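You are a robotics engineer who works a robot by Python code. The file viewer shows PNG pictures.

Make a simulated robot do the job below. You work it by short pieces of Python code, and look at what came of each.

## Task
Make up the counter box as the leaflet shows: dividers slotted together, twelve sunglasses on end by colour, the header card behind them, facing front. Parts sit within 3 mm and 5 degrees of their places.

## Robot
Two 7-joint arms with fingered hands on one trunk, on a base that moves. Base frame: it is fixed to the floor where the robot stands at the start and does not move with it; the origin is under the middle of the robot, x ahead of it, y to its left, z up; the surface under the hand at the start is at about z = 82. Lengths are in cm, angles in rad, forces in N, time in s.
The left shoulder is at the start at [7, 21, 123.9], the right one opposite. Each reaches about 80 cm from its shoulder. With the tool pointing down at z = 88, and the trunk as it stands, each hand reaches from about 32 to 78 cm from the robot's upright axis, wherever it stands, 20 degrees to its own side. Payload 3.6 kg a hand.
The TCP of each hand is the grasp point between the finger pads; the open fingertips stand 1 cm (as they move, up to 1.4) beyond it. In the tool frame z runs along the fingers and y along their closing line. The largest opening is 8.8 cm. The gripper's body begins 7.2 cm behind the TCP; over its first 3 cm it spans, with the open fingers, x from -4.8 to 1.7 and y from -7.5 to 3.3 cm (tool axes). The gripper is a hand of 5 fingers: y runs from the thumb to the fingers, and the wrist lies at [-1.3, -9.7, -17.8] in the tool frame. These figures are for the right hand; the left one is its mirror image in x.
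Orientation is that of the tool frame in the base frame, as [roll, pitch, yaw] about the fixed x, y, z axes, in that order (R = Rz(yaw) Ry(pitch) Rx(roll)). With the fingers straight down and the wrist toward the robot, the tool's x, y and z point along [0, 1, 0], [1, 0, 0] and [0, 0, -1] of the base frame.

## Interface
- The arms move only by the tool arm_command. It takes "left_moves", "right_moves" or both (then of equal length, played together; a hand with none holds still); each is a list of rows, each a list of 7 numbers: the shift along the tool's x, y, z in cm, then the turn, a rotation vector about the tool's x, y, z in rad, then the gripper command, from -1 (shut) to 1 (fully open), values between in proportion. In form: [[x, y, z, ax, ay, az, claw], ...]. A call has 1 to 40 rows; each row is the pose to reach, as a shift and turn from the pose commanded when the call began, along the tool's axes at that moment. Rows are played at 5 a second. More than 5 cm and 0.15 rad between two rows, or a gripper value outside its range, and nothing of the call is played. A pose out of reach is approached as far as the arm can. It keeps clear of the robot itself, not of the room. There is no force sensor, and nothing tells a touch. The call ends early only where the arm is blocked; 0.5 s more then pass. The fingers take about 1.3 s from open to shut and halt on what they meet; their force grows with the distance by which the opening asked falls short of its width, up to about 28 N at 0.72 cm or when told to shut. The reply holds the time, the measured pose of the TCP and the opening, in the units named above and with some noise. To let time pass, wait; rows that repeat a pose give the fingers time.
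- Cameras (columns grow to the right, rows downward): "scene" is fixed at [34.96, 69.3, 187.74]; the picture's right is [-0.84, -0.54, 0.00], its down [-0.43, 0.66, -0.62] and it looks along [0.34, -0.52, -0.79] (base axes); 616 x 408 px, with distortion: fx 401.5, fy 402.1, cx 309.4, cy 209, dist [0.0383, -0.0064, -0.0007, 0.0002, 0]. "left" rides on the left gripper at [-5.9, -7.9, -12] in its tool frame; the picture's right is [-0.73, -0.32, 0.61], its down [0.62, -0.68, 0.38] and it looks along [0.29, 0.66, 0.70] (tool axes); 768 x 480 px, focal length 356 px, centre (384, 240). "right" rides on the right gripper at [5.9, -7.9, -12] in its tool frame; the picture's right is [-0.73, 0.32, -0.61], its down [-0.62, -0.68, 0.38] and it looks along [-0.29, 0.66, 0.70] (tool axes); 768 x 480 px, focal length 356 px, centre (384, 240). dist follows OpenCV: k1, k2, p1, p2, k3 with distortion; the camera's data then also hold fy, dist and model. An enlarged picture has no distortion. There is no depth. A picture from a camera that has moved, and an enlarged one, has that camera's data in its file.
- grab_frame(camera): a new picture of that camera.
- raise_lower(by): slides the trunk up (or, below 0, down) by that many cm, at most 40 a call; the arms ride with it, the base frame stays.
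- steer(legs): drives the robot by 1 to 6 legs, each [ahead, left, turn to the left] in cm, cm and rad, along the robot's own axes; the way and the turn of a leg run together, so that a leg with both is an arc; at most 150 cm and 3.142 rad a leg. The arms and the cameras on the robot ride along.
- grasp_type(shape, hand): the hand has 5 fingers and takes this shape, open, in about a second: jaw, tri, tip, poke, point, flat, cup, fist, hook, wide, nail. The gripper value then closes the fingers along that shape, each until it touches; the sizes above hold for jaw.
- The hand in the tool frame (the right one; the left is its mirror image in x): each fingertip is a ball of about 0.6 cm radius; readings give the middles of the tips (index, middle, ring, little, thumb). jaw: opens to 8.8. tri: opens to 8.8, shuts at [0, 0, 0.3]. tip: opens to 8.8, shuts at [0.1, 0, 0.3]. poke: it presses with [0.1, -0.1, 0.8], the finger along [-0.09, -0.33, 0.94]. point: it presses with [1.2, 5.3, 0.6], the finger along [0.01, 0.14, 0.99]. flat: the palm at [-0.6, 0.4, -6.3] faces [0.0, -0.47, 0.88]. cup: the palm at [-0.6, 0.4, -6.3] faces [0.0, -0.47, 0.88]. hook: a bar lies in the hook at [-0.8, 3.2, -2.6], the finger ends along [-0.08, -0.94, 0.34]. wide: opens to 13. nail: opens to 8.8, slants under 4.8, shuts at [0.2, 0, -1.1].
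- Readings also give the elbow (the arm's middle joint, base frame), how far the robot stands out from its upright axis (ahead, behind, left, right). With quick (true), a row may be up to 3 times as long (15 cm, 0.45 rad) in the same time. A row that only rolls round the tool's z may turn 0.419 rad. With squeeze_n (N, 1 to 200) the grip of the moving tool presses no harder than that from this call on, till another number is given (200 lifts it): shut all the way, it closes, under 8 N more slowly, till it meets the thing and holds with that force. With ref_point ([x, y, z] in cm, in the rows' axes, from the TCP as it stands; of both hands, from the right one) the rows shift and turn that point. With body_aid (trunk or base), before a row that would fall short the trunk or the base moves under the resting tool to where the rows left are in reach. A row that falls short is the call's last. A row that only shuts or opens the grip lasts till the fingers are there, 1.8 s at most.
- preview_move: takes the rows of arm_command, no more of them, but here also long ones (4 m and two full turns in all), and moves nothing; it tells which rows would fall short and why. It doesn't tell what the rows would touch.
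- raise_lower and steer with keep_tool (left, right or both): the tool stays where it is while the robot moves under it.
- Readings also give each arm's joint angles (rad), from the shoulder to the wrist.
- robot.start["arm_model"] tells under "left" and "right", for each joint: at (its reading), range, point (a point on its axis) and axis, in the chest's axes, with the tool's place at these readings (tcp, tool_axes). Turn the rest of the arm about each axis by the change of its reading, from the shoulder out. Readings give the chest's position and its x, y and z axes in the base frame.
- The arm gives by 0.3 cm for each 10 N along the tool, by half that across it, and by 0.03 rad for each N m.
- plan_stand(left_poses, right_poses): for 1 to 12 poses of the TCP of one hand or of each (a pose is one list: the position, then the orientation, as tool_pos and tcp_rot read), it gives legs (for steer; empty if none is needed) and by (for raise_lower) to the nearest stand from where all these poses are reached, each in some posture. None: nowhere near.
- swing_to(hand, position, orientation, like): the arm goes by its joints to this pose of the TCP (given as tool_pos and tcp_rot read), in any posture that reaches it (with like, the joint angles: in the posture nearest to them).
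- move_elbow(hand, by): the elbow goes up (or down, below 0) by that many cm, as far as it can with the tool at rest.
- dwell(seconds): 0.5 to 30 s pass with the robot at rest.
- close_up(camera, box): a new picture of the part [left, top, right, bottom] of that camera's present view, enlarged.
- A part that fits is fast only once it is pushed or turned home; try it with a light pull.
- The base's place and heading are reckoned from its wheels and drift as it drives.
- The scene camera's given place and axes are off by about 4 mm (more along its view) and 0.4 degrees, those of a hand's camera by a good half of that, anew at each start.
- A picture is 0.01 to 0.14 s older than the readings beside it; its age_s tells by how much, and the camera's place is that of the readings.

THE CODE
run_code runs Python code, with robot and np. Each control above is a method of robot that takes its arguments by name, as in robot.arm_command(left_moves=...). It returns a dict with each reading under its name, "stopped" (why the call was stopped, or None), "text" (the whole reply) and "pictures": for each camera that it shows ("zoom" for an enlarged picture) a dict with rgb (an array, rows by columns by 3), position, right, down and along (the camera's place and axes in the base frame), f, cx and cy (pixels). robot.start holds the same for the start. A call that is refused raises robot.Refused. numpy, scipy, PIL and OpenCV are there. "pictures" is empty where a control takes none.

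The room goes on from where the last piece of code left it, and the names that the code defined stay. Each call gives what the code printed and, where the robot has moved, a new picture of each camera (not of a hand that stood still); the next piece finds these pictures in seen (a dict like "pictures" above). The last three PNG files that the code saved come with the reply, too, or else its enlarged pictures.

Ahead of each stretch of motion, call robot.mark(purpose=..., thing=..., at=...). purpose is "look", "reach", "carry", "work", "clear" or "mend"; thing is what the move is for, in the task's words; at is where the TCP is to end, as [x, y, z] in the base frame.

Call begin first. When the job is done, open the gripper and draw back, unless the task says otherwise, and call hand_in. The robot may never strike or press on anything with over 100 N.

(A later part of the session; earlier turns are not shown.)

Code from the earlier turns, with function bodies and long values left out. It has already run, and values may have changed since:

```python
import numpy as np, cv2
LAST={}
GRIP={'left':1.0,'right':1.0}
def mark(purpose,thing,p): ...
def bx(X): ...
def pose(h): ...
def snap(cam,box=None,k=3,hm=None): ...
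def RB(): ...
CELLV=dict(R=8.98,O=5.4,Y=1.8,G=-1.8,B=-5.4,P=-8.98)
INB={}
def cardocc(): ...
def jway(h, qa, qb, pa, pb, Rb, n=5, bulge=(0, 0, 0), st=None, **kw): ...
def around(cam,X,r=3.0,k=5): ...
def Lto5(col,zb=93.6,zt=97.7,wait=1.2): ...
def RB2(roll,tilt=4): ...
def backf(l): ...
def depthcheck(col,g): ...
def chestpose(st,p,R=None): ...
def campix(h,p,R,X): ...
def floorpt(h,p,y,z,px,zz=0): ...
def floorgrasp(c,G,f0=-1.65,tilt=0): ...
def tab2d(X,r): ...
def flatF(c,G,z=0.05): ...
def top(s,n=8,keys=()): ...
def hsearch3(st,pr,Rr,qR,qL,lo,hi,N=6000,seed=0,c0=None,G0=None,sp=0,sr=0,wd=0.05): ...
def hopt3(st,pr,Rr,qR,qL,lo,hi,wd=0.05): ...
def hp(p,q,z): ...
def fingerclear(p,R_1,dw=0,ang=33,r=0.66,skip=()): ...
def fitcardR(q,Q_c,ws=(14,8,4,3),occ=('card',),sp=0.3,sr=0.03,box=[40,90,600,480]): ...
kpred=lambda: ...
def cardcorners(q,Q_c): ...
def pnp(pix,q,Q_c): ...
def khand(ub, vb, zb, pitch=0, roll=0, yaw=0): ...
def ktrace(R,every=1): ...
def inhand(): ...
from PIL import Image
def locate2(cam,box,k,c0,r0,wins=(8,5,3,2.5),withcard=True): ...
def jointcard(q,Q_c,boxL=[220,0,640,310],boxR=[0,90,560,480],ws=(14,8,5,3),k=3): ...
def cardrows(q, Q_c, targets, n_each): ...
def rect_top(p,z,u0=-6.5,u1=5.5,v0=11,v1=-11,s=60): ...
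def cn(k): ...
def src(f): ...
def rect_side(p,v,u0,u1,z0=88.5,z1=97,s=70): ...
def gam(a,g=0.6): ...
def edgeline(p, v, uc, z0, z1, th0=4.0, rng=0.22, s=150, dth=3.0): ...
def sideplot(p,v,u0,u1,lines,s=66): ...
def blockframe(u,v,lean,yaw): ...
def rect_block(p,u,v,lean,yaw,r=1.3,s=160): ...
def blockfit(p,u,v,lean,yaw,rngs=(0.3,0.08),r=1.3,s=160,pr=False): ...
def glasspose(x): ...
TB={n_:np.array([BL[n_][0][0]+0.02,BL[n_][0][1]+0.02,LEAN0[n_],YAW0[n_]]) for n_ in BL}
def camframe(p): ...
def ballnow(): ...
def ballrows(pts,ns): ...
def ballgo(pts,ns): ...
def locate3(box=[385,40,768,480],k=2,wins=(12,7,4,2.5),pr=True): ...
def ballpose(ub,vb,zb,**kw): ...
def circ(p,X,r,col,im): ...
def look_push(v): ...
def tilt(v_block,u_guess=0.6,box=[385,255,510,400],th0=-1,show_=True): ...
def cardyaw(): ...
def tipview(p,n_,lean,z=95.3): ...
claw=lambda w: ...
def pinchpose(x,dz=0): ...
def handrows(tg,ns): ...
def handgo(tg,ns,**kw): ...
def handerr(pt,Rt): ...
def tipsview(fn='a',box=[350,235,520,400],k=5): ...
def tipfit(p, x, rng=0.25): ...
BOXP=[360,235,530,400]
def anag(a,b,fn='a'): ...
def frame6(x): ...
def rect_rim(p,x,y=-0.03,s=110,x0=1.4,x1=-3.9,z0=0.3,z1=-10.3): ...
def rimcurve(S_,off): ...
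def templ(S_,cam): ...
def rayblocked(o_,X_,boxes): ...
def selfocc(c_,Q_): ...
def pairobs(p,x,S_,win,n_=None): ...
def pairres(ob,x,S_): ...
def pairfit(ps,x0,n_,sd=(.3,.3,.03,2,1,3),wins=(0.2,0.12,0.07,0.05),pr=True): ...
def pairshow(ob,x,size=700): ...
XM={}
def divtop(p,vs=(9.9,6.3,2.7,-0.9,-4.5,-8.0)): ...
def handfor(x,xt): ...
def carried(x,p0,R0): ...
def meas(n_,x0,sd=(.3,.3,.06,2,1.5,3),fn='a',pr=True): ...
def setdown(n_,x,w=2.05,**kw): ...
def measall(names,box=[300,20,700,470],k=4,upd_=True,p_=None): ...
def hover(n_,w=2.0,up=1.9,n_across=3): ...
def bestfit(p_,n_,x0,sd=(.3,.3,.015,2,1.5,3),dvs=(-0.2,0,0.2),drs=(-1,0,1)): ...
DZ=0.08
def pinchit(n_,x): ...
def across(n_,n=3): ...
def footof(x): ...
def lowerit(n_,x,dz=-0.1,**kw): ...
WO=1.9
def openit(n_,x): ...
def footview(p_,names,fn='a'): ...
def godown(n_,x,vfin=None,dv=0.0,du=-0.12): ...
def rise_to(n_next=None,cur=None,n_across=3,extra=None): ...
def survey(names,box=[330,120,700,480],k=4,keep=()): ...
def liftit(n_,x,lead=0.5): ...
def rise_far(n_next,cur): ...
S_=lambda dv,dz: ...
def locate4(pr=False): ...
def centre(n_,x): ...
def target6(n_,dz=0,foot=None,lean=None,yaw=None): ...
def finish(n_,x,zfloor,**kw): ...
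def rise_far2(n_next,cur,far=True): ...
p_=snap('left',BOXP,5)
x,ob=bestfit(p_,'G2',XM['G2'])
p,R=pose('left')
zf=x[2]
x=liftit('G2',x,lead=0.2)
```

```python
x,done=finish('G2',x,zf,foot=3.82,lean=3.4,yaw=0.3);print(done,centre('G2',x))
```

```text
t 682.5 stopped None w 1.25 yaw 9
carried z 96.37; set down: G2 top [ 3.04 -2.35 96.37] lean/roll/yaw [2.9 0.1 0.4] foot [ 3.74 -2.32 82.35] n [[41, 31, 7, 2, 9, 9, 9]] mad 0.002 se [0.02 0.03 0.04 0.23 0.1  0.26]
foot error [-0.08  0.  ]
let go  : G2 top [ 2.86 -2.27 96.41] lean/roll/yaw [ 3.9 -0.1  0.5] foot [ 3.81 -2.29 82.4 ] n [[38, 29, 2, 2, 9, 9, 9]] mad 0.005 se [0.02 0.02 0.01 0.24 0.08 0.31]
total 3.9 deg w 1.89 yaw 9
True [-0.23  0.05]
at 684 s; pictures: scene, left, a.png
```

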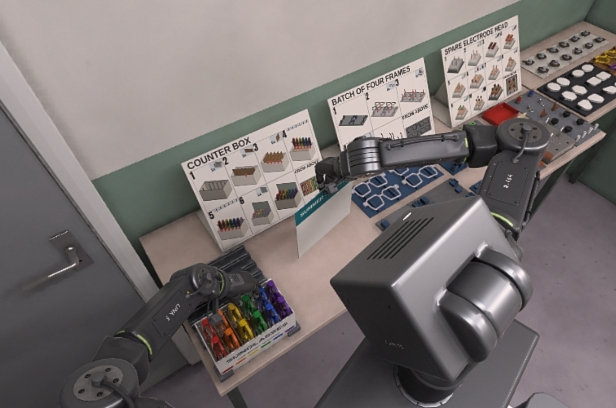

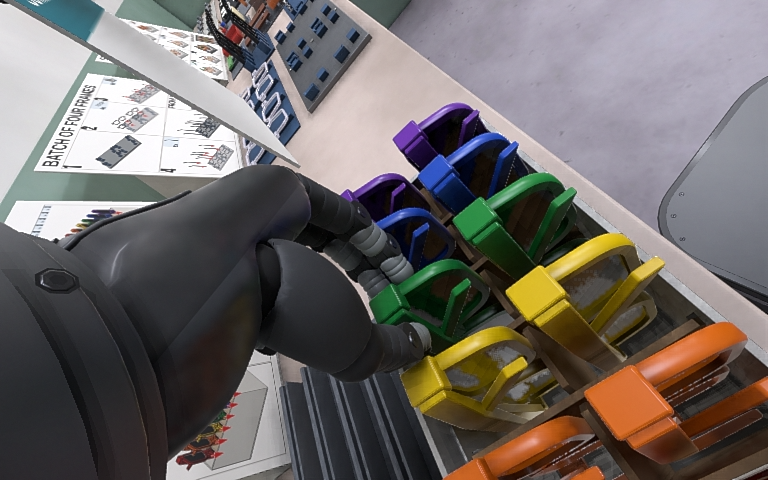

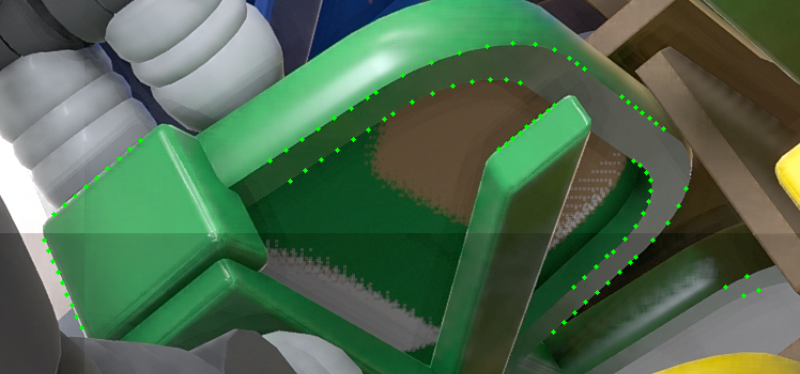

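```python
print('card corners',np.round(cardcorners(*kpred()),1) if False else '')
rise_far2('P1','G2',far=True)
p_=survey(['B1','P1','B2','P2'],box=[360,160,700,480],k=4,keep=())
for n_ in ['B1','P1','B2','P2']:
    e=centre(n_,XM[n_]);print(n_,e.round(2),'%.2f'%np.linalg.norm(e),'angle %.1f'%np.linalg.norm(XM[n_][3:]))
footview(p_,['B1','B2'],'a')
```

```text
card corners 
shift 0.04
t 687.3 stopped None w 1.9 yaw 9
edges ['boxF1', 'boxF1', 'boxB1', 'boxB1', 'boxR0', 'boxI1', 'boxI1', 'c11', 'c21', 'c21', 'c31', 'c31'] rms 0.66 d [-0.16  0.04 -0.04] [-0.08 -0.05 -0.02] ball [ 2.34 -9.25 97.68]
hand - aim: d [-0.04 -0.1   0.02] rot [-0.01 -0.04 -0.32] tips [[-0.68, 1.39, 0.38], [0.68, 1.5, 0.25], [0.07, -1.6, 0.3]]
B1 top [ 2.8  -6.02 96.42] lean/roll/yaw [ 4.6 -0.3 -3.9] foot [ 3.92 -6.1  82.42] n [[29, 28, 1, 3, 9, 9, 9]] mad 0.006 se [0.01 0.01 0.01 0.26 0.11 0.3 ]
P1 top [ 2.76 -9.48 96.42] lean/roll/yaw [ 4.5 -0.3 -2. ] foot [ 3.86 -9.54 82.42] n [[35, 26, 11, 12, 5, 9, 9]] mad 0.002 se [0.02 0.01 0.01 0.25 0.06 0.2 ]
B2 top [-2.28 -5.95 96.42] lean/roll/yaw [2.1 0.1 0. ] foot [-1.77 -5.91 82.39] n [[23, 26, 12, 12, 9, 9, 9]] mad 0.005 se [0.01 0.01 0.01 0.06 0.09 0.21]
P2 top [-2.39 -9.34 96.42] lean/roll/yaw [ 3.1 -0.2 -2. ] foot [-1.63 -9.38 82.4 ] n [[19, 18, 0, 0, 9, 9, 9]] mad 0.001 se [0.01 0.01 0.01 0.25 0.19 0.28]
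B1 [-0.16 -0.01] 0.16 angle 6.0
P1 [-0.23  0.02] 0.23 angle 4.9
B2 [-0.18  0.01] 0.18 angle 2.1
P2 [-0.15  0.17] 0.22 angle 3.7
at 687 s; pictures: scene, left, a.png
```

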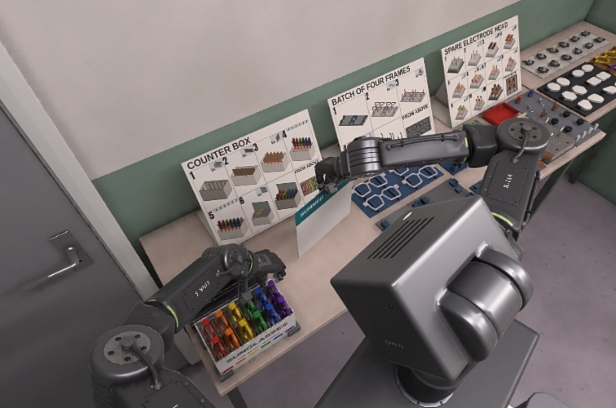

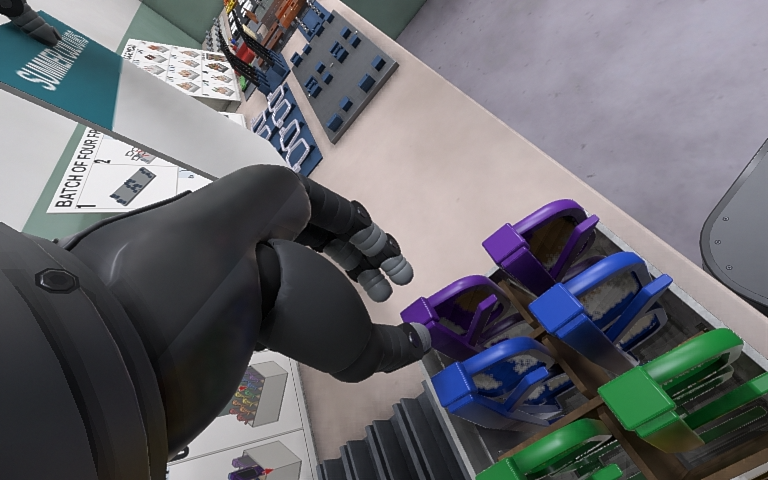

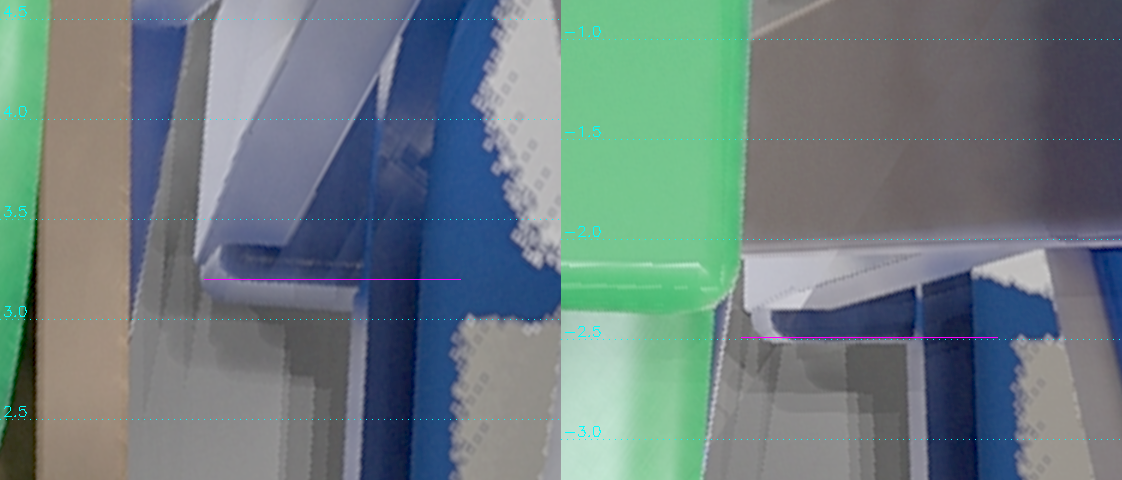

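```python
XM['B1'][3]=4.3;TB['B1'][2]=4.3
across('B1')
p_=survey(['G2','B1'],box=[370,220,620,470],k=5,keep=('G2',))
footview(p_,['G2'],'b')
godown('B1',XM['B1'],vfin=-5.97,du=-0.16)
p_=snap('left',BOXP,5)
x,ob=bestfit(p_,'B1',XM['B1']);Image.fromarray(pairshow(ob[0],x,800)).save('/tmp/a.png')
p,R=pose('left');print(bx(p).round(2),(bx(p)-x[:3]).round(2))
```

```text
t 688.6 stopped None w 1.9 yaw 9
hand - aim: d [-0.02  0.06  0.01] rot [-0.31  0.01  0.26] tips [[-0.68, 1.39, 0.38], [0.68, 1.5, 0.25], [0.07, -1.6, 0.3]]
G2 top [ 2.88 -2.29 96.42] lean/roll/yaw [3.5 0.6 0.1] foot [ 3.74 -2.14 82.4 ] n [[29, 24, 5, 8, 9, 9, 9]] mad 0.005 se [0.01 0.01 0.01 0.27 0.08 0.23]
B1 top [ 2.84 -5.96 96.42] lean/roll/yaw [ 3.9 -0.5 -3.9] foot [ 3.8  -6.07 82.41] n [[39, 27, 8, 3, 7, 9, 9]] mad 0.002 se [0.01 0.01 0.01 0.21 0.07 0.25]
t 690.2 stopped None w 1.9 yaw 9
hand - aim: d [-0.03  0.04  0.06] rot [ 0.15 -0.41 -0.24] tips [[-0.68, 1.39, 0.38], [0.68, 1.5, 0.25], [0.07, -1.6, 0.3]]
B1 top [ 2.81 -5.97 96.41] lean/roll/yaw [ 4.2 -0.4 -4.1] foot [ 3.82 -6.08 82.41] n [[41, 32, 2, 2, 9, 9, 9]] mad 0.003 se [0.02 0.01 0.01 0.24 0.08 0.25]
[ 2.53 -5.74 96.  ] [-0.27  0.23 -0.41]
at 690 s; pictures: scene, left, b.png, a.png
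```

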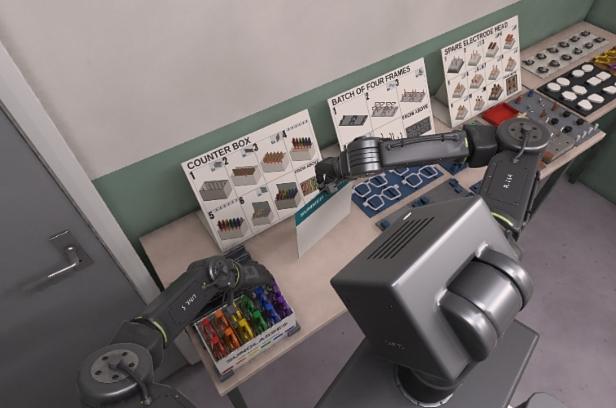

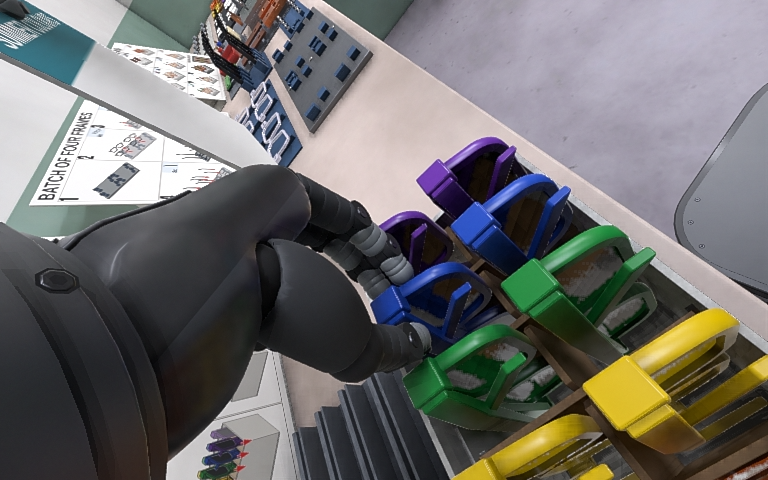

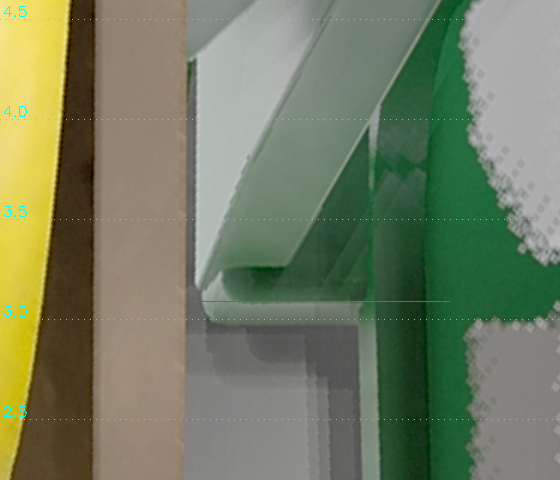

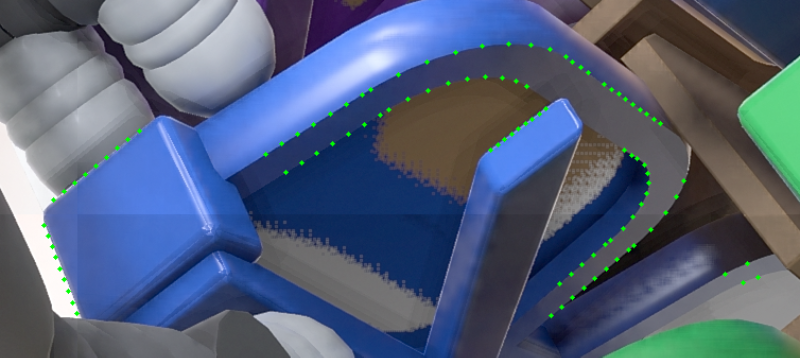

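```python
p0,R0=pose('left');handgo([(p0+RB()@[0,-0.07,-0.1],R0,GRIP['left'])],[1])
x=pinchit('B1',x);zf=x[2];print('zf',zf)
x=liftit('B1',x,lead=0.0)
```

```text
t 690.5 stopped None w 1.9 yaw 9
w 1.17 tips [[-0.8, 1.17, 0.33], [0.76, 1.17, 0.34], [0.0, -1.29, 0.17]]
B1 top [ 2.84 -5.98 96.33] lean/roll/yaw [ 3.9 -0.4 -4.1] foot [ 3.81 -6.08 82.33] n [[42, 32, 2, 2, 9, 9, 9]] mad 0.002 se [0.02 0.03 0.03 0.22 0.1  0.26]
zf 96.3343167061092
t 692.9 stopped None w 1.08 yaw 17
aim [ 2.94 -5.92 96.53  3.5   0.    0.3 ]
B1 top [ 2.89 -5.92 96.52] lean/roll/yaw [ 3.5  0.4 -0.1] foot [ 3.75 -5.82 82.51] n [[43, 32, 5, 4, 9, 9, 9]] mad 0.001 se [0.02 0.02 0.03 0.23 0.09 0.25]
at 693 s; pictures: scene, left, b.png, a.png
```

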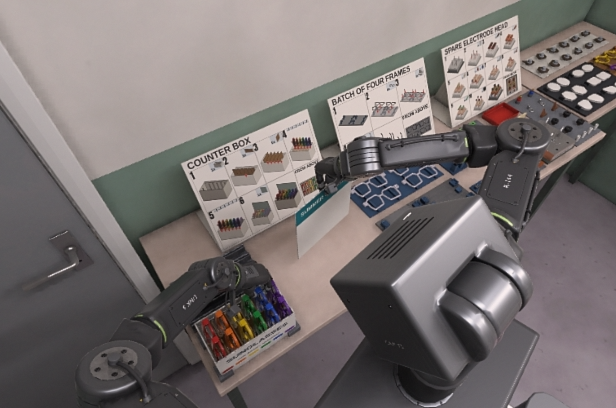

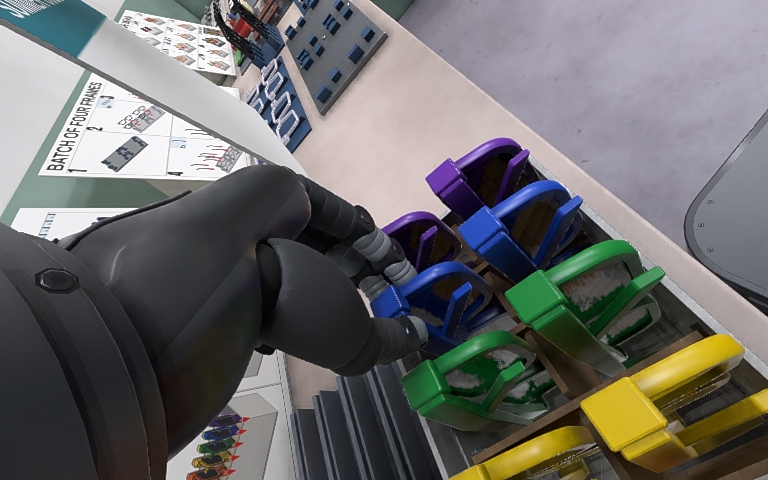

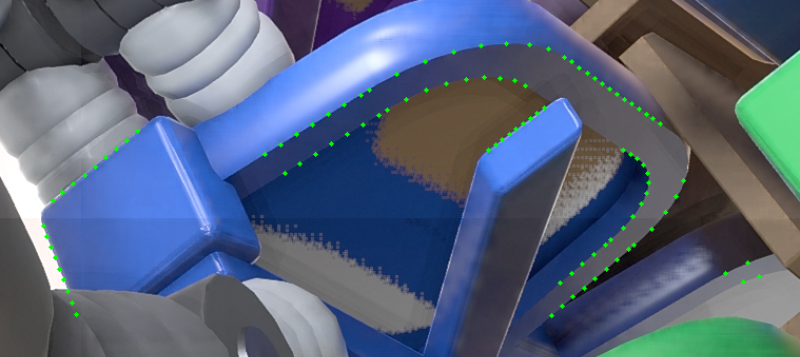

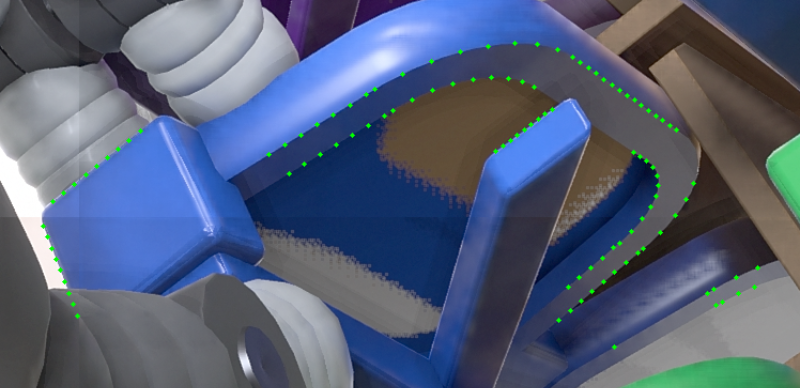

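```python
x,done=finish('B1',x,zf,foot=3.82,lean=3.5,yaw=0.3);print(done,centre('B1',x))
```

```text
t 693.8 stopped None w 1.08 yaw 17
carried z 96.34; set down: B1 top [ 3.04 -5.95 96.34] lean/roll/yaw [ 2.6 -0.1  0.5] foot [ 3.67 -5.98 82.31] n [[42, 33, 3, 4, 9, 9, 9]] mad 0.002 se [0.02 0.02 0.03 0.23 0.09 0.26]
foot error [-0.15 -0.06]
False [-0.22 -0.04]
at 694 s; pictures: scene, a.png
```

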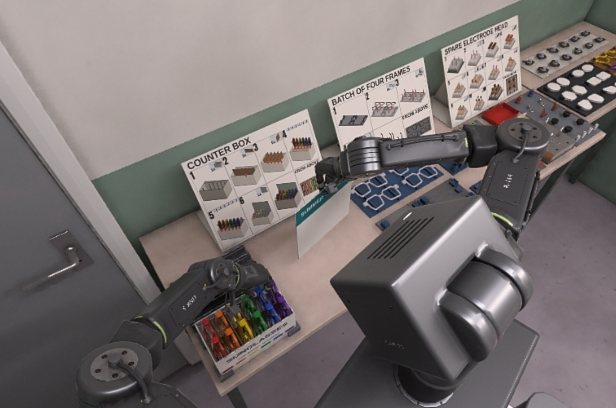

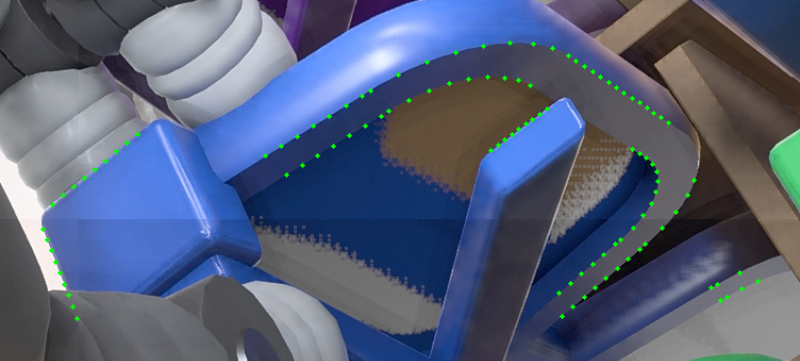

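```python
x=liftit('B1',x,lead=-0.2)
```

```text
t 694.9 stopped None w 1.08 yaw 8
aim [ 2.94 -5.92 96.54  3.7   0.    0.3 ]
B1 top [ 2.91 -5.84 96.44] lean/roll/yaw [3.6 0.1 0.5] foot [ 3.78 -5.81 82.42] n [[42, 33, 4, 5, 9, 9, 9]] mad 0.001 se [0.02 0.02 0.03 0.23 0.08 0.25]
at 695 s; pictures: scene, a.png
```

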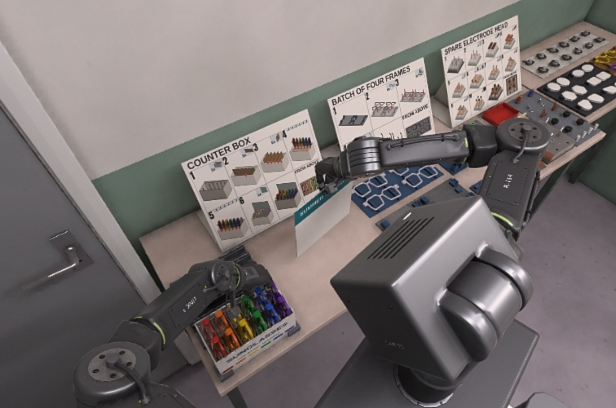

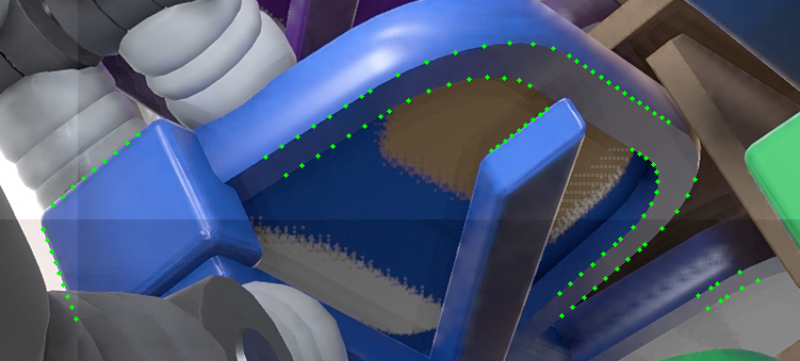

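```python
x,done=finish('B1',x,zf,foot=3.81,lean=3.6,yaw=0.4);print(done,centre('B1',x))
```

```text
t 695.9 stopped None w 1.08 yaw 8
carried z 96.32; set down: B1 top [ 2.92 -6.04 96.32] lean/roll/yaw [3.7 0.2 0.5] foot [ 3.82 -5.99 82.31] n [[42, 33, 10, 6, 9, 9, 9]] mad 0.001 se [0.02 0.02 0.03 0.23 0.08 0.24]
foot error [ 0.01 -0.07]
t 696.1 stopped None w 1.08 yaw 8
let go  : B1 top [ 2.86 -5.96 96.41] lean/roll/yaw [ 3.9 -0.   0.5] foot [ 3.82 -5.97 82.41] n [[42, 32, 9, 6, 9, 9, 9]] mad 0.002 se [0.02 0.01 0.01 0.25 0.06 0.23]
total 3.9 deg w 1.58 yaw 8
True [-0.23 -0.04]
at 697 s; pictures: scene, left, a.png
```

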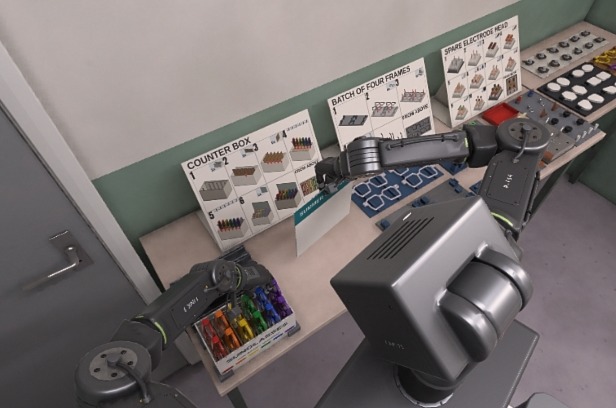

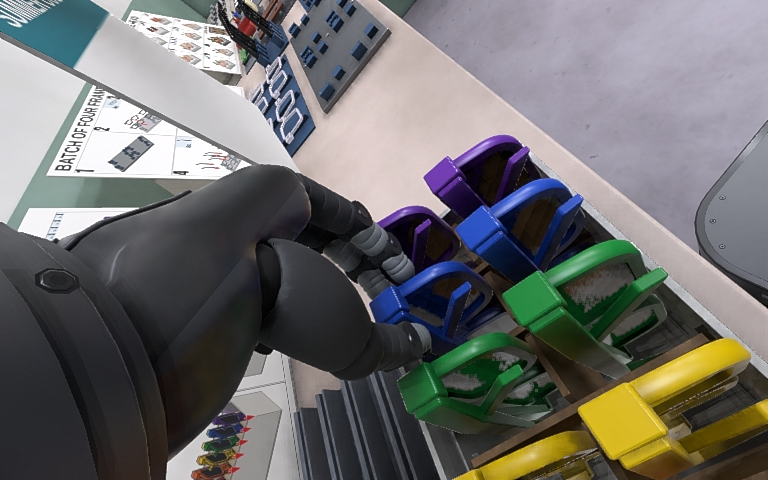

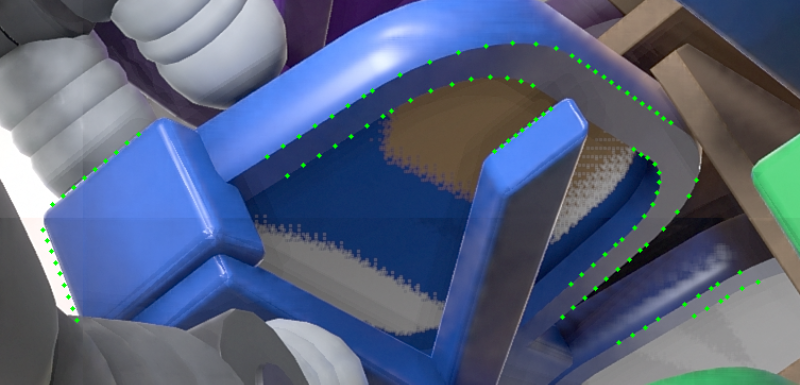

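```python
p,R=pose('left');print(bx(p).round(2))
for t in np.array(LAST['left_fingertips'])[[0,1,4]]: print(t,bx(p+R@t).round(2))
rise_far2('P1','B1',far=False)
p_=survey(['B1','P1','B2','P2'],box=[360,160,700,480],k=4,keep=('B1',))
for n_ in ['B1','P1','B2','P2']:
    e=centre(n_,XM[n_]);print(n_,e.round(2),'%.2f'%np.linalg.norm(e),'angle %.1f'%np.linalg.norm(XM[n_][3:]))
footview(p_,['B1'],'a')
```

```text
[ 2.62 -5.84 95.84]
[-0.83  1.57  0.42] [ 1.84 -7.42 95.33]
[0.76 1.58 0.4 ] [ 3.43 -7.41 95.49]
[ 0.01 -1.65  0.35] [ 2.64 -4.19 95.5 ]
shift 0.08
t 700.1 stopped None w 1.59 yaw 4
edges ['boxF1', 'boxF1', 'boxB1', 'boxB1', 'boxR0', 'boxI1', 'boxI1', 'c11', 'c21', 'c21', 'c31', 'c31'] rms 0.79 d [0.   0.03 0.02] [-0.11 -0.04 -0.06] ball [ 2.41 -9.09 97.64]
hand - aim: d [ 0.07  0.02 -0.01] rot [ 0.1   0.01 -0.09] tips [[-0.63, 1.48, 0.41], [0.7, 1.46, 0.43], [0.01, -1.65, 0.35]]
B1 top [ 2.83 -6.   96.42] lean/roll/yaw [4.5 0.  0.6] foot [ 3.94 -5.99 82.42] n [[29, 24, 5, 8, 9, 9, 9]] mad 0.006 se [0.01 0.01 0.01 0.26 0.08 0.28]
P1 top [ 2.79 -9.07 96.42] lean/roll/yaw [ 4.2 -0.2 -1.4] foot [ 3.83 -9.11 82.42] n [[35, 24, 1, 1, 4, 9, 9]] mad 0.002 se [0.02 0.01 0.01 0.29 0.09 0.23]
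B2 top [-2.28 -5.95 96.42] lean/roll/yaw [ 2.2  0.  -0. ] foot [-1.75 -5.95 82.39] n [[22, 25, 13, 13, 9, 9, 9]] mad 0.005 se [0.01 0.01 0.01 0.05 0.08 0.21]
P2 top [-2.39 -9.35 96.42] lean/roll/yaw [ 3.1 -0.2 -2. ] foot [-1.63 -9.39 82.4 ] n [[20, 18, 0, 0, 9, 9, 9]] mad 0.001 se [0.01 0.01 0.01 0.24 0.17 0.27]
B1 [-0.23 -0.04] 0.23 angle 3.9
P1 [-0.24  0.42] 0.48 angle 4.5
B2 [-0.17 -0.01] 0.17 angle 2.2
P2 [-0.15  0.15] 0.21 angle 3.7
at 700 s; pictures: scene, left, a.png
```

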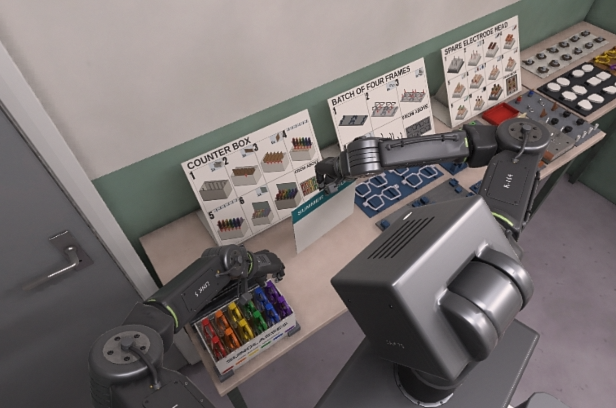

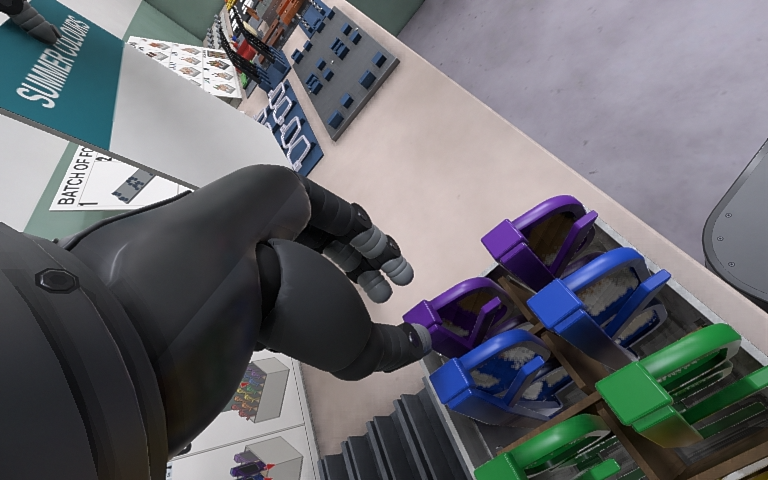

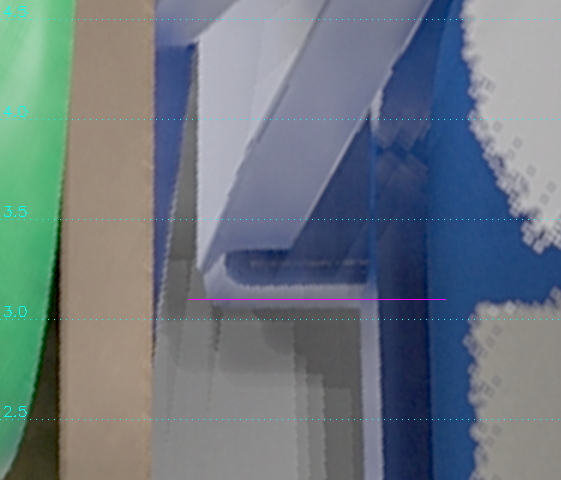

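```python
x=XM['P1'].copy();print(x.round(2))
mark('mend','back purple sunglasses (nudged 4 mm off its place)',pinchpose(TB['P1'])[0])
pt,Rt=pinchpose(np.array([x[0]-0.17,-9.49,x[3],x[5]]),DZ-0.09);print(bx(pt).round(2))
s_=RB()@[0,0.21,0]
handgo([(pt+s_+[0,0,1.35],Rt,claw(WO)),(pt+s_+[0,0,0.7],Rt,claw(WO)),(pt,Rt,claw(WO))],[2,2,[0.35,0.7,1.0]]);locate4();handerr(pt,Rt)
p_=snap('left',[370,220,620,470],5)
x,ob=bestfit(p_,'P1',XM['P1'],dvs=(-0.3,-0.15,0),drs=(0,1));Image.fromarray(pairshow(ob[0],x,800)).save('/tmp/a.png')
xb1,ob=bestfit(p_,'B1',XM['B1'])
p,R=pose('left');print(bx(p).round(2),(bx(p)-x[:3]).round(2))
```

```text
[ 2.79 -9.07 96.42  4.24 -0.16 -1.44]
[ 2.5  -9.31 95.89]
t 702.0 stopped None w 1.59 yaw 4
hand - aim: d [ 0.01 -0.07 -0.07] rot [-0.4   0.23 -0.2 ] tips [[-0.63, 1.48, 0.41], [0.7, 1.46, 0.43], [0.01, -1.65, 0.35]]
P1 top [ 2.77 -9.46 96.42] lean/roll/yaw [ 4.3  1.2 -2.3] foot [ 3.83 -9.16 82.42] n [[30, 33, 1, 2, 4, 8, 9]] mad 0.002 se [0.02 0.01 0.01 0.25 0.09 0.26]
B1 top [ 2.84 -6.   96.41] lean/roll/yaw [ 4.2 -0.2  0.2] foot [ 3.86 -6.04 82.41] n [[30, 23, 9, 11, 9, 8, 9]] mad 0.003 se [0.01 0.01 0.01 0.3  0.05 0.22]
[ 2.51 -9.37 95.81] [-0.26  0.09 -0.6 ]
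at 702 s; pictures: scene, left, a.png
```

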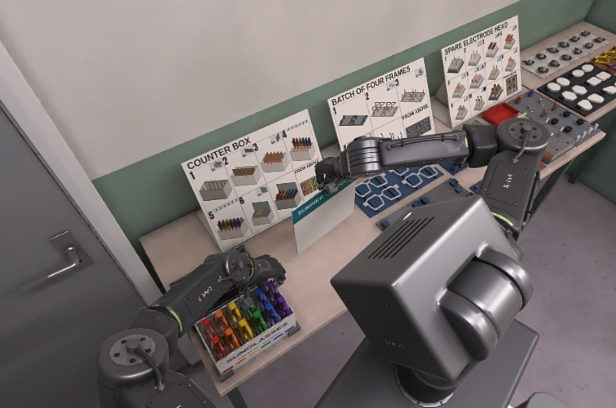

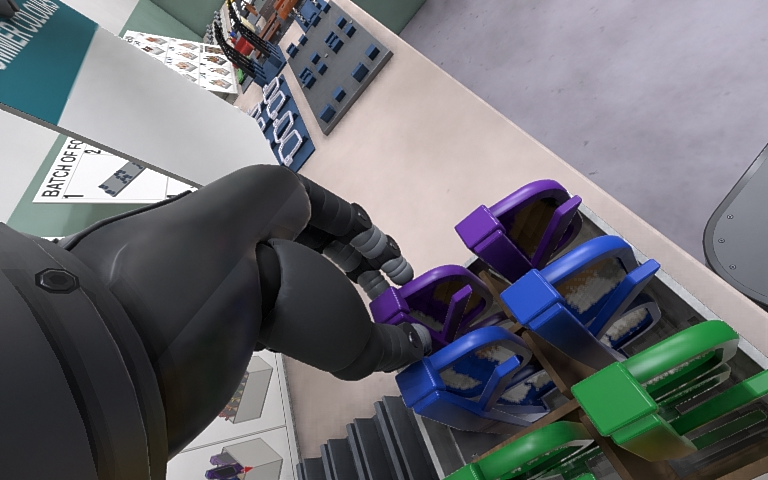

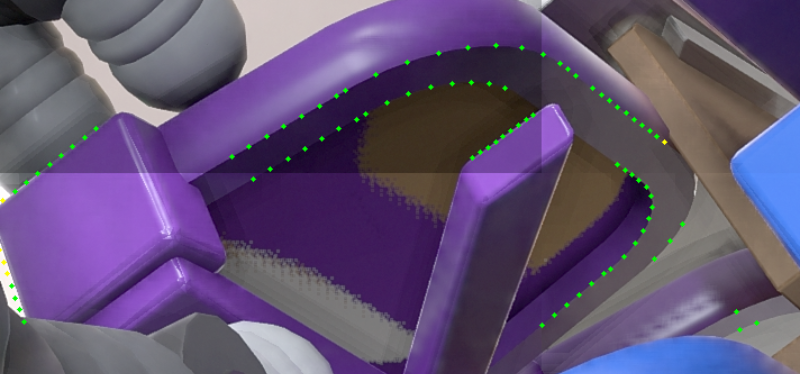

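```python
x=pinchit('P1',x);zf=x[2];print('zf',zf)
x=liftit('P1',x,lead=0.0)
```

```text
w 0.99 tips [[-0.79, 1.21, 0.38], [0.76, 1.26, 0.43], [0.01, -1.34, 0.3]]
P1 top [ 2.76 -9.53 96.47] lean/roll/yaw [ 4.3  1.3 -1.9] foot [ 3.81 -9.21 82.47] n [[40, 34, 1, 2, 9, 9, 9]] mad 0.003 se [0.02 0.03 0.04 0.26 0.11 0.28]
zf 96.46685266434666
t 704.7 stopped None w 0.96 yaw 5
aim [ 2.94 -9.45 96.67  3.5   0.    0.3 ]
P1 top [ 2.87 -9.48 96.73] lean/roll/yaw [ 4.8 -0.8 -0.1] foot [ 4.05 -9.68 82.74] n [[44, 31, 2, 4, 9, 9, 9]] mad 0.003 se [0.02 0.03 0.03 0.22 0.1  0.27]
at 705 s; pictures: scene, left, b.png, a.png
```

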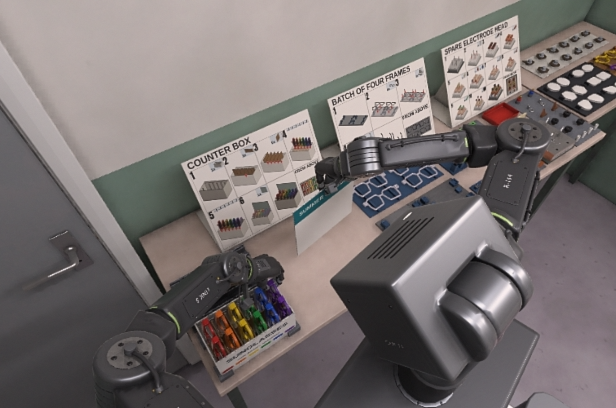

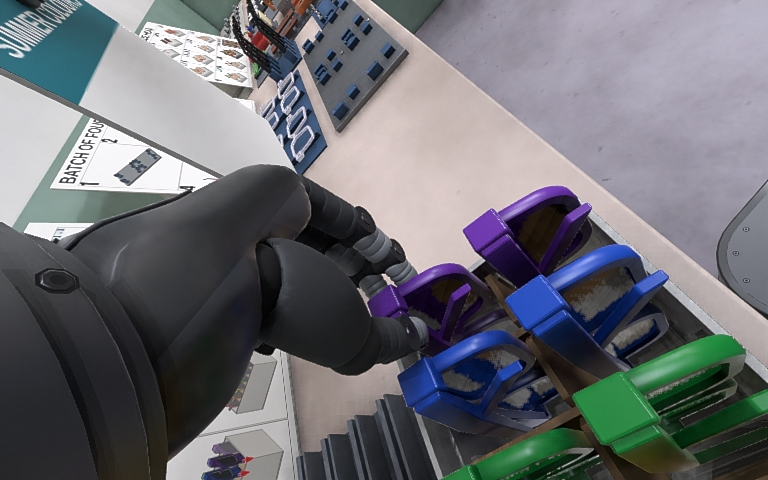

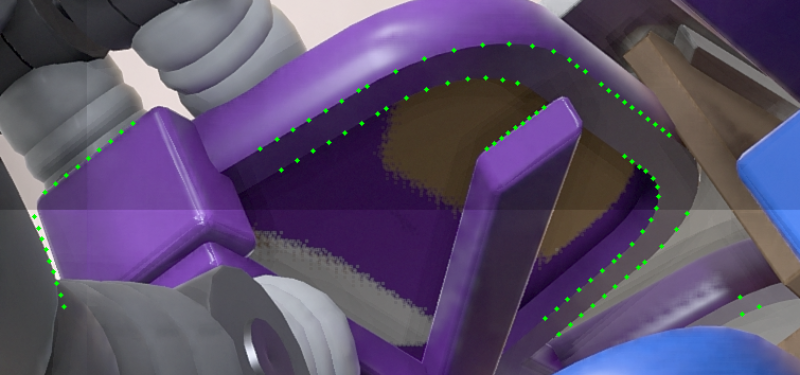

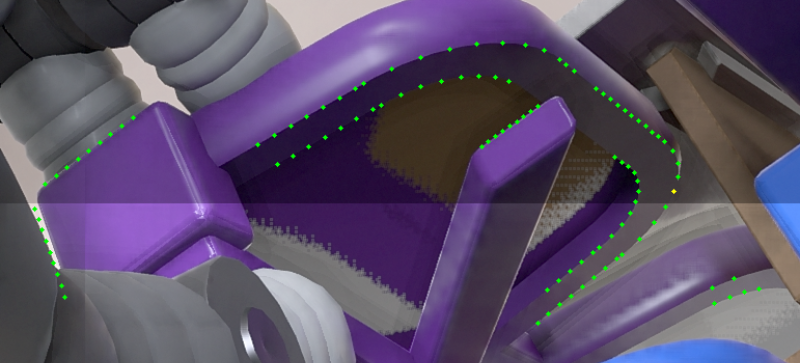

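```python
x,done=finish('P1',x,zf,foot=3.80,lean=3.5,yaw=0.4);print(done,centre('P1',x))
```

```text
t 705.8 stopped None w 0.99 yaw 5
carried z 96.39; set down: P1 top [ 2.98 -9.43 96.4 ] lean/roll/yaw [3.5 0.3 0.5] foot [ 3.84 -9.36 82.38] n [[41, 32, 2, 2, 9, 9, 9]] mad 0.003 se [0.02 0.03 0.04 0.24 0.1  0.27]
foot error [0.04 0.09]
t 706.1 stopped None w 0.99 yaw 5
let go  : P1 top [ 2.72 -9.35 96.41] lean/roll/yaw [ 5.  -0.1 -1.5] foot [ 3.94 -9.38 82.43] n [[38, 30, 2, 2, 9, 9, 9]] mad 0.005 se [0.01 0.01 0.01 0.21 0.08 0.28]
total 5.2 deg w 1.55 yaw 5
True [-0.22  0.15]
at 708 s; pictures: scene, left, a.png
```

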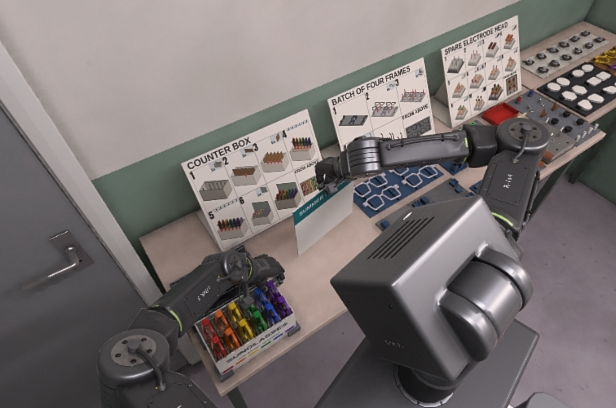

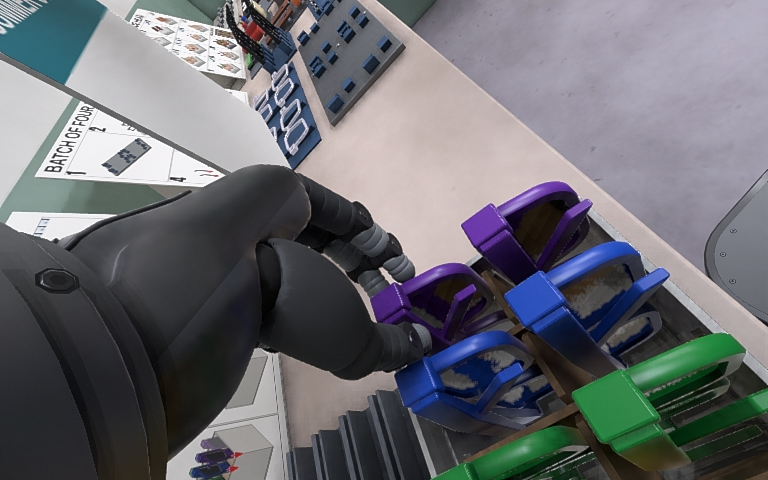

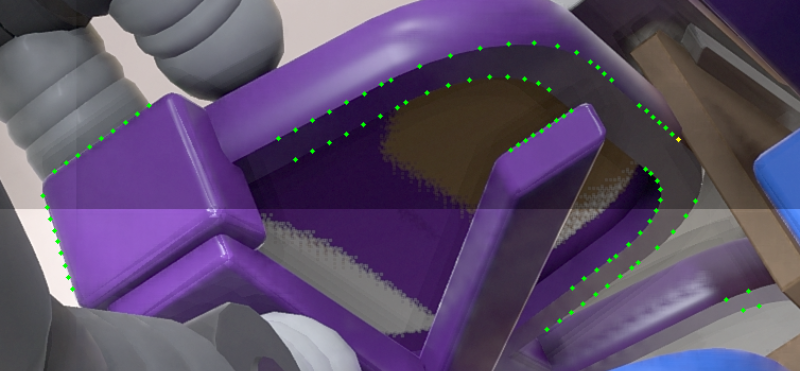

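```python
p,R=pose('left');print(bx(p).round(2),(bx(p)-x[:3]).round(2))
mark('mend','back purple sunglasses (about 5 degrees after release)',pinchpose(TB['P1'])[0])
pt,Rt=pinchpose(np.array([x[0]-0.15,x[1]-0.06,4.4,-1.0]),DZ-0.09);print(bx(pt).round(2))
handgo([(pt,Rt,GRIP['left'])],[[0.6,1.0]]);locate4();handerr(pt,Rt)
x=pinchit('P1',x);zf=x[2];print('zf',zf)
```

```text
[ 2.74 -9.31 95.63] [ 0.02  0.04 -0.78]
[ 2.45 -9.22 95.89]
t 708.9 stopped None w 1.54 yaw 5
hand - aim: d [-0.1   0.02 -0.08] rot [-0.31  0.3   0.14] tips [[-0.86, 1.62, 0.4], [0.74, 1.56, 0.31], [-0.06, -1.66, 0.27]]
w 1.06 tips [[-0.8, 1.2, 0.38], [0.83, 1.3, 0.34], [-0.02, -1.29, 0.28]]
P1 top [ 2.79 -9.46 96.37] lean/roll/yaw [ 4.4 -0.4 -2.3] foot [ 3.87 -9.57 82.37] n [[41, 32, 3, 3, 4, 9, 9]] mad 0.001 se [0.02 0.04 0.05 0.27 0.11 0.27]
zf 96.36518409226723
at 710 s; pictures: scene, left, b.png
```

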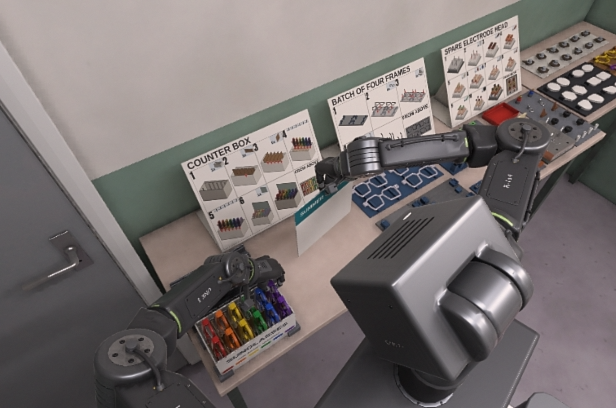

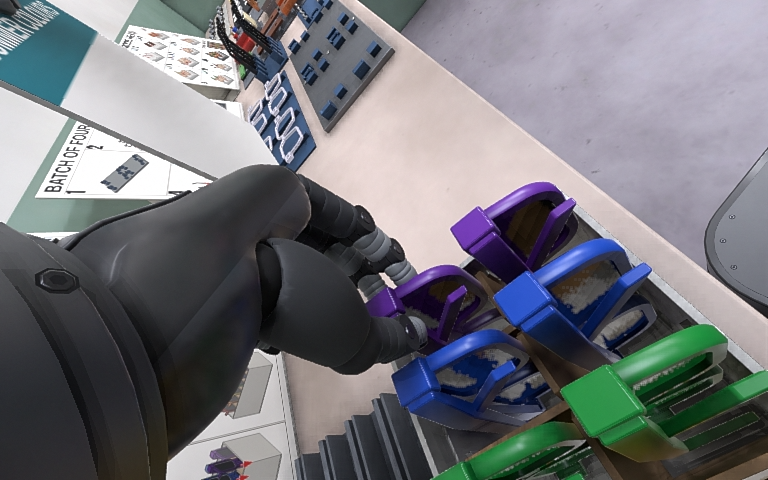

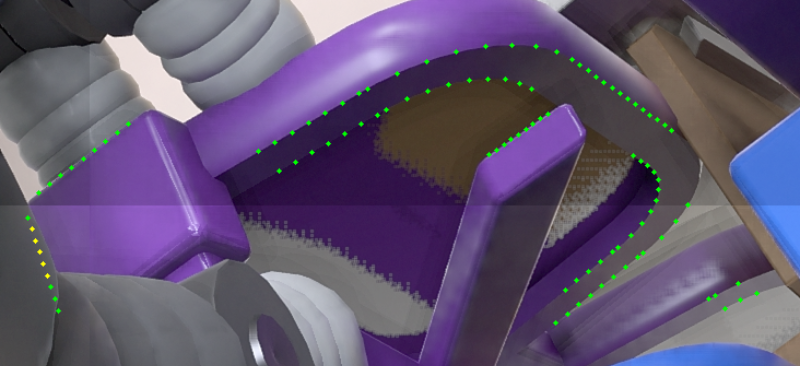

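```python
x=liftit('P1',x,lead=0.2)
```

```text
t 711.5 stopped None w 1.04 yaw 5
aim [ 2.94 -9.45 96.57  3.3   0.    0.3 ]
P1 top [ 3.03 -9.47 96.59] lean/roll/yaw [ 3.1  0.4 -0.2] foot [ 3.78 -9.37 82.57] n [[46, 33, 4, 4, 9, 9, 9]] mad 0.002 se [0.02 0.03 0.04 0.23 0.09 0.25]
at 712 s; pictures: scene, left, a.png
```

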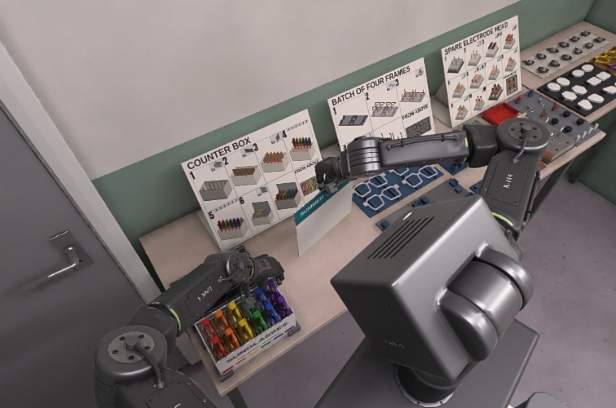

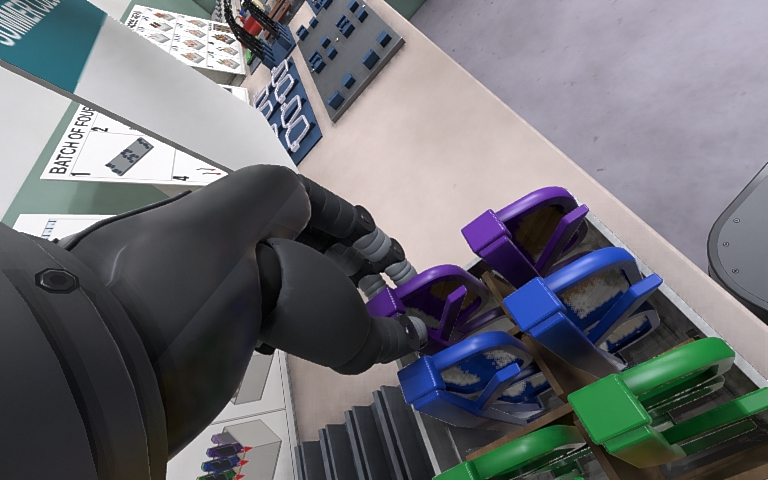

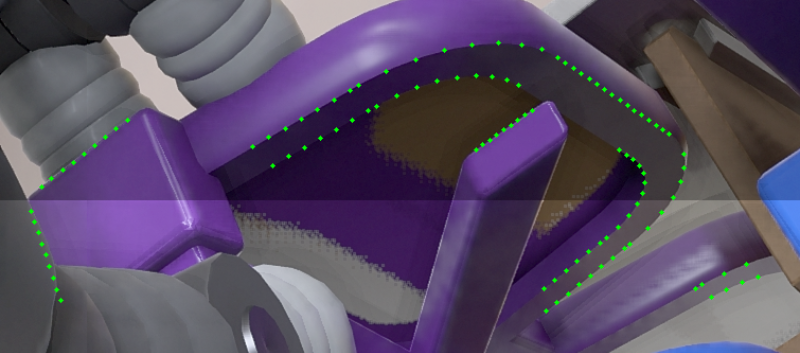

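```python
CELLV['P']=-8.97
x,zc=lowerit('P1',x,dz=zf-96.42-0.07,foot=3.76,lean=3.5,yaw=0.4);print(footof(x).round(2),centre('P1',x))
```

```text
t 712.4 stopped None w 1.05 yaw 5
carried z 96.33; set down: P1 top [ 2.86 -9.49 96.3 ] lean/roll/yaw [ 4.4 -0.2  0.1] foot [ 3.94 -9.53 82.3 ] n [[41, 32, 4, 4, 9, 9, 9]] mad 0.002 se [0.02 0.03 0.04 0.25 0.09 0.26]
[ 3.94 -9.53 82.3 ] [-0.16 -0.  ]
at 712 s; pictures: scene, a.png
```

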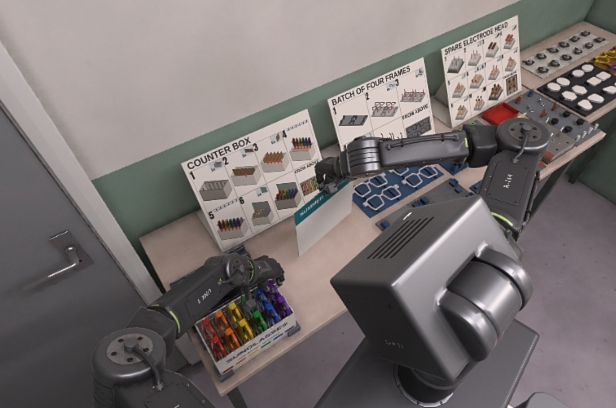

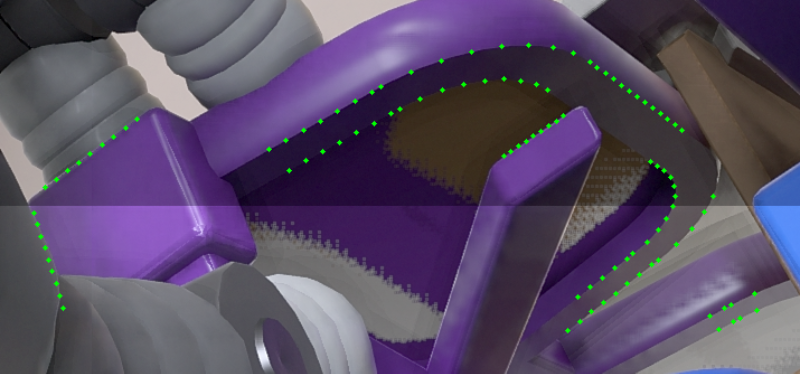

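```python
xt=target6('P1',0.2+x[2]-96.42+0.03,foot=3.77,lean=3.3,yaw=0.4);pt,Rt=handfor(x,xt);p0,R0=pose('left')
handgo([(p0+[0,0,0.2],R0,-1),(pt,Rt,-1)],[1,3]);locate4();xp=carried(x,p0,R0);print('aim',xt.round(2),'carried',xp.round(2));x=meas('P1',xp)
```

```text
t 713.8 stopped None w 1.05 yaw 6
aim [ 2.96 -9.49 96.53  3.3   0.    0.4 ] carried [ 2.98 -9.53 96.47  3.49  0.02  0.53]
P1 top [ 2.99 -9.53 96.46] lean/roll/yaw [ 2.8 -0.1  0.6] foot [ 3.69 -9.56 82.43] n [[43, 33, 4, 5, 9, 9, 9]] mad 0.002 se [0.02 0.03 0.04 0.25 0.09 0.25]
at 714 s; pictures: scene, a.png
```

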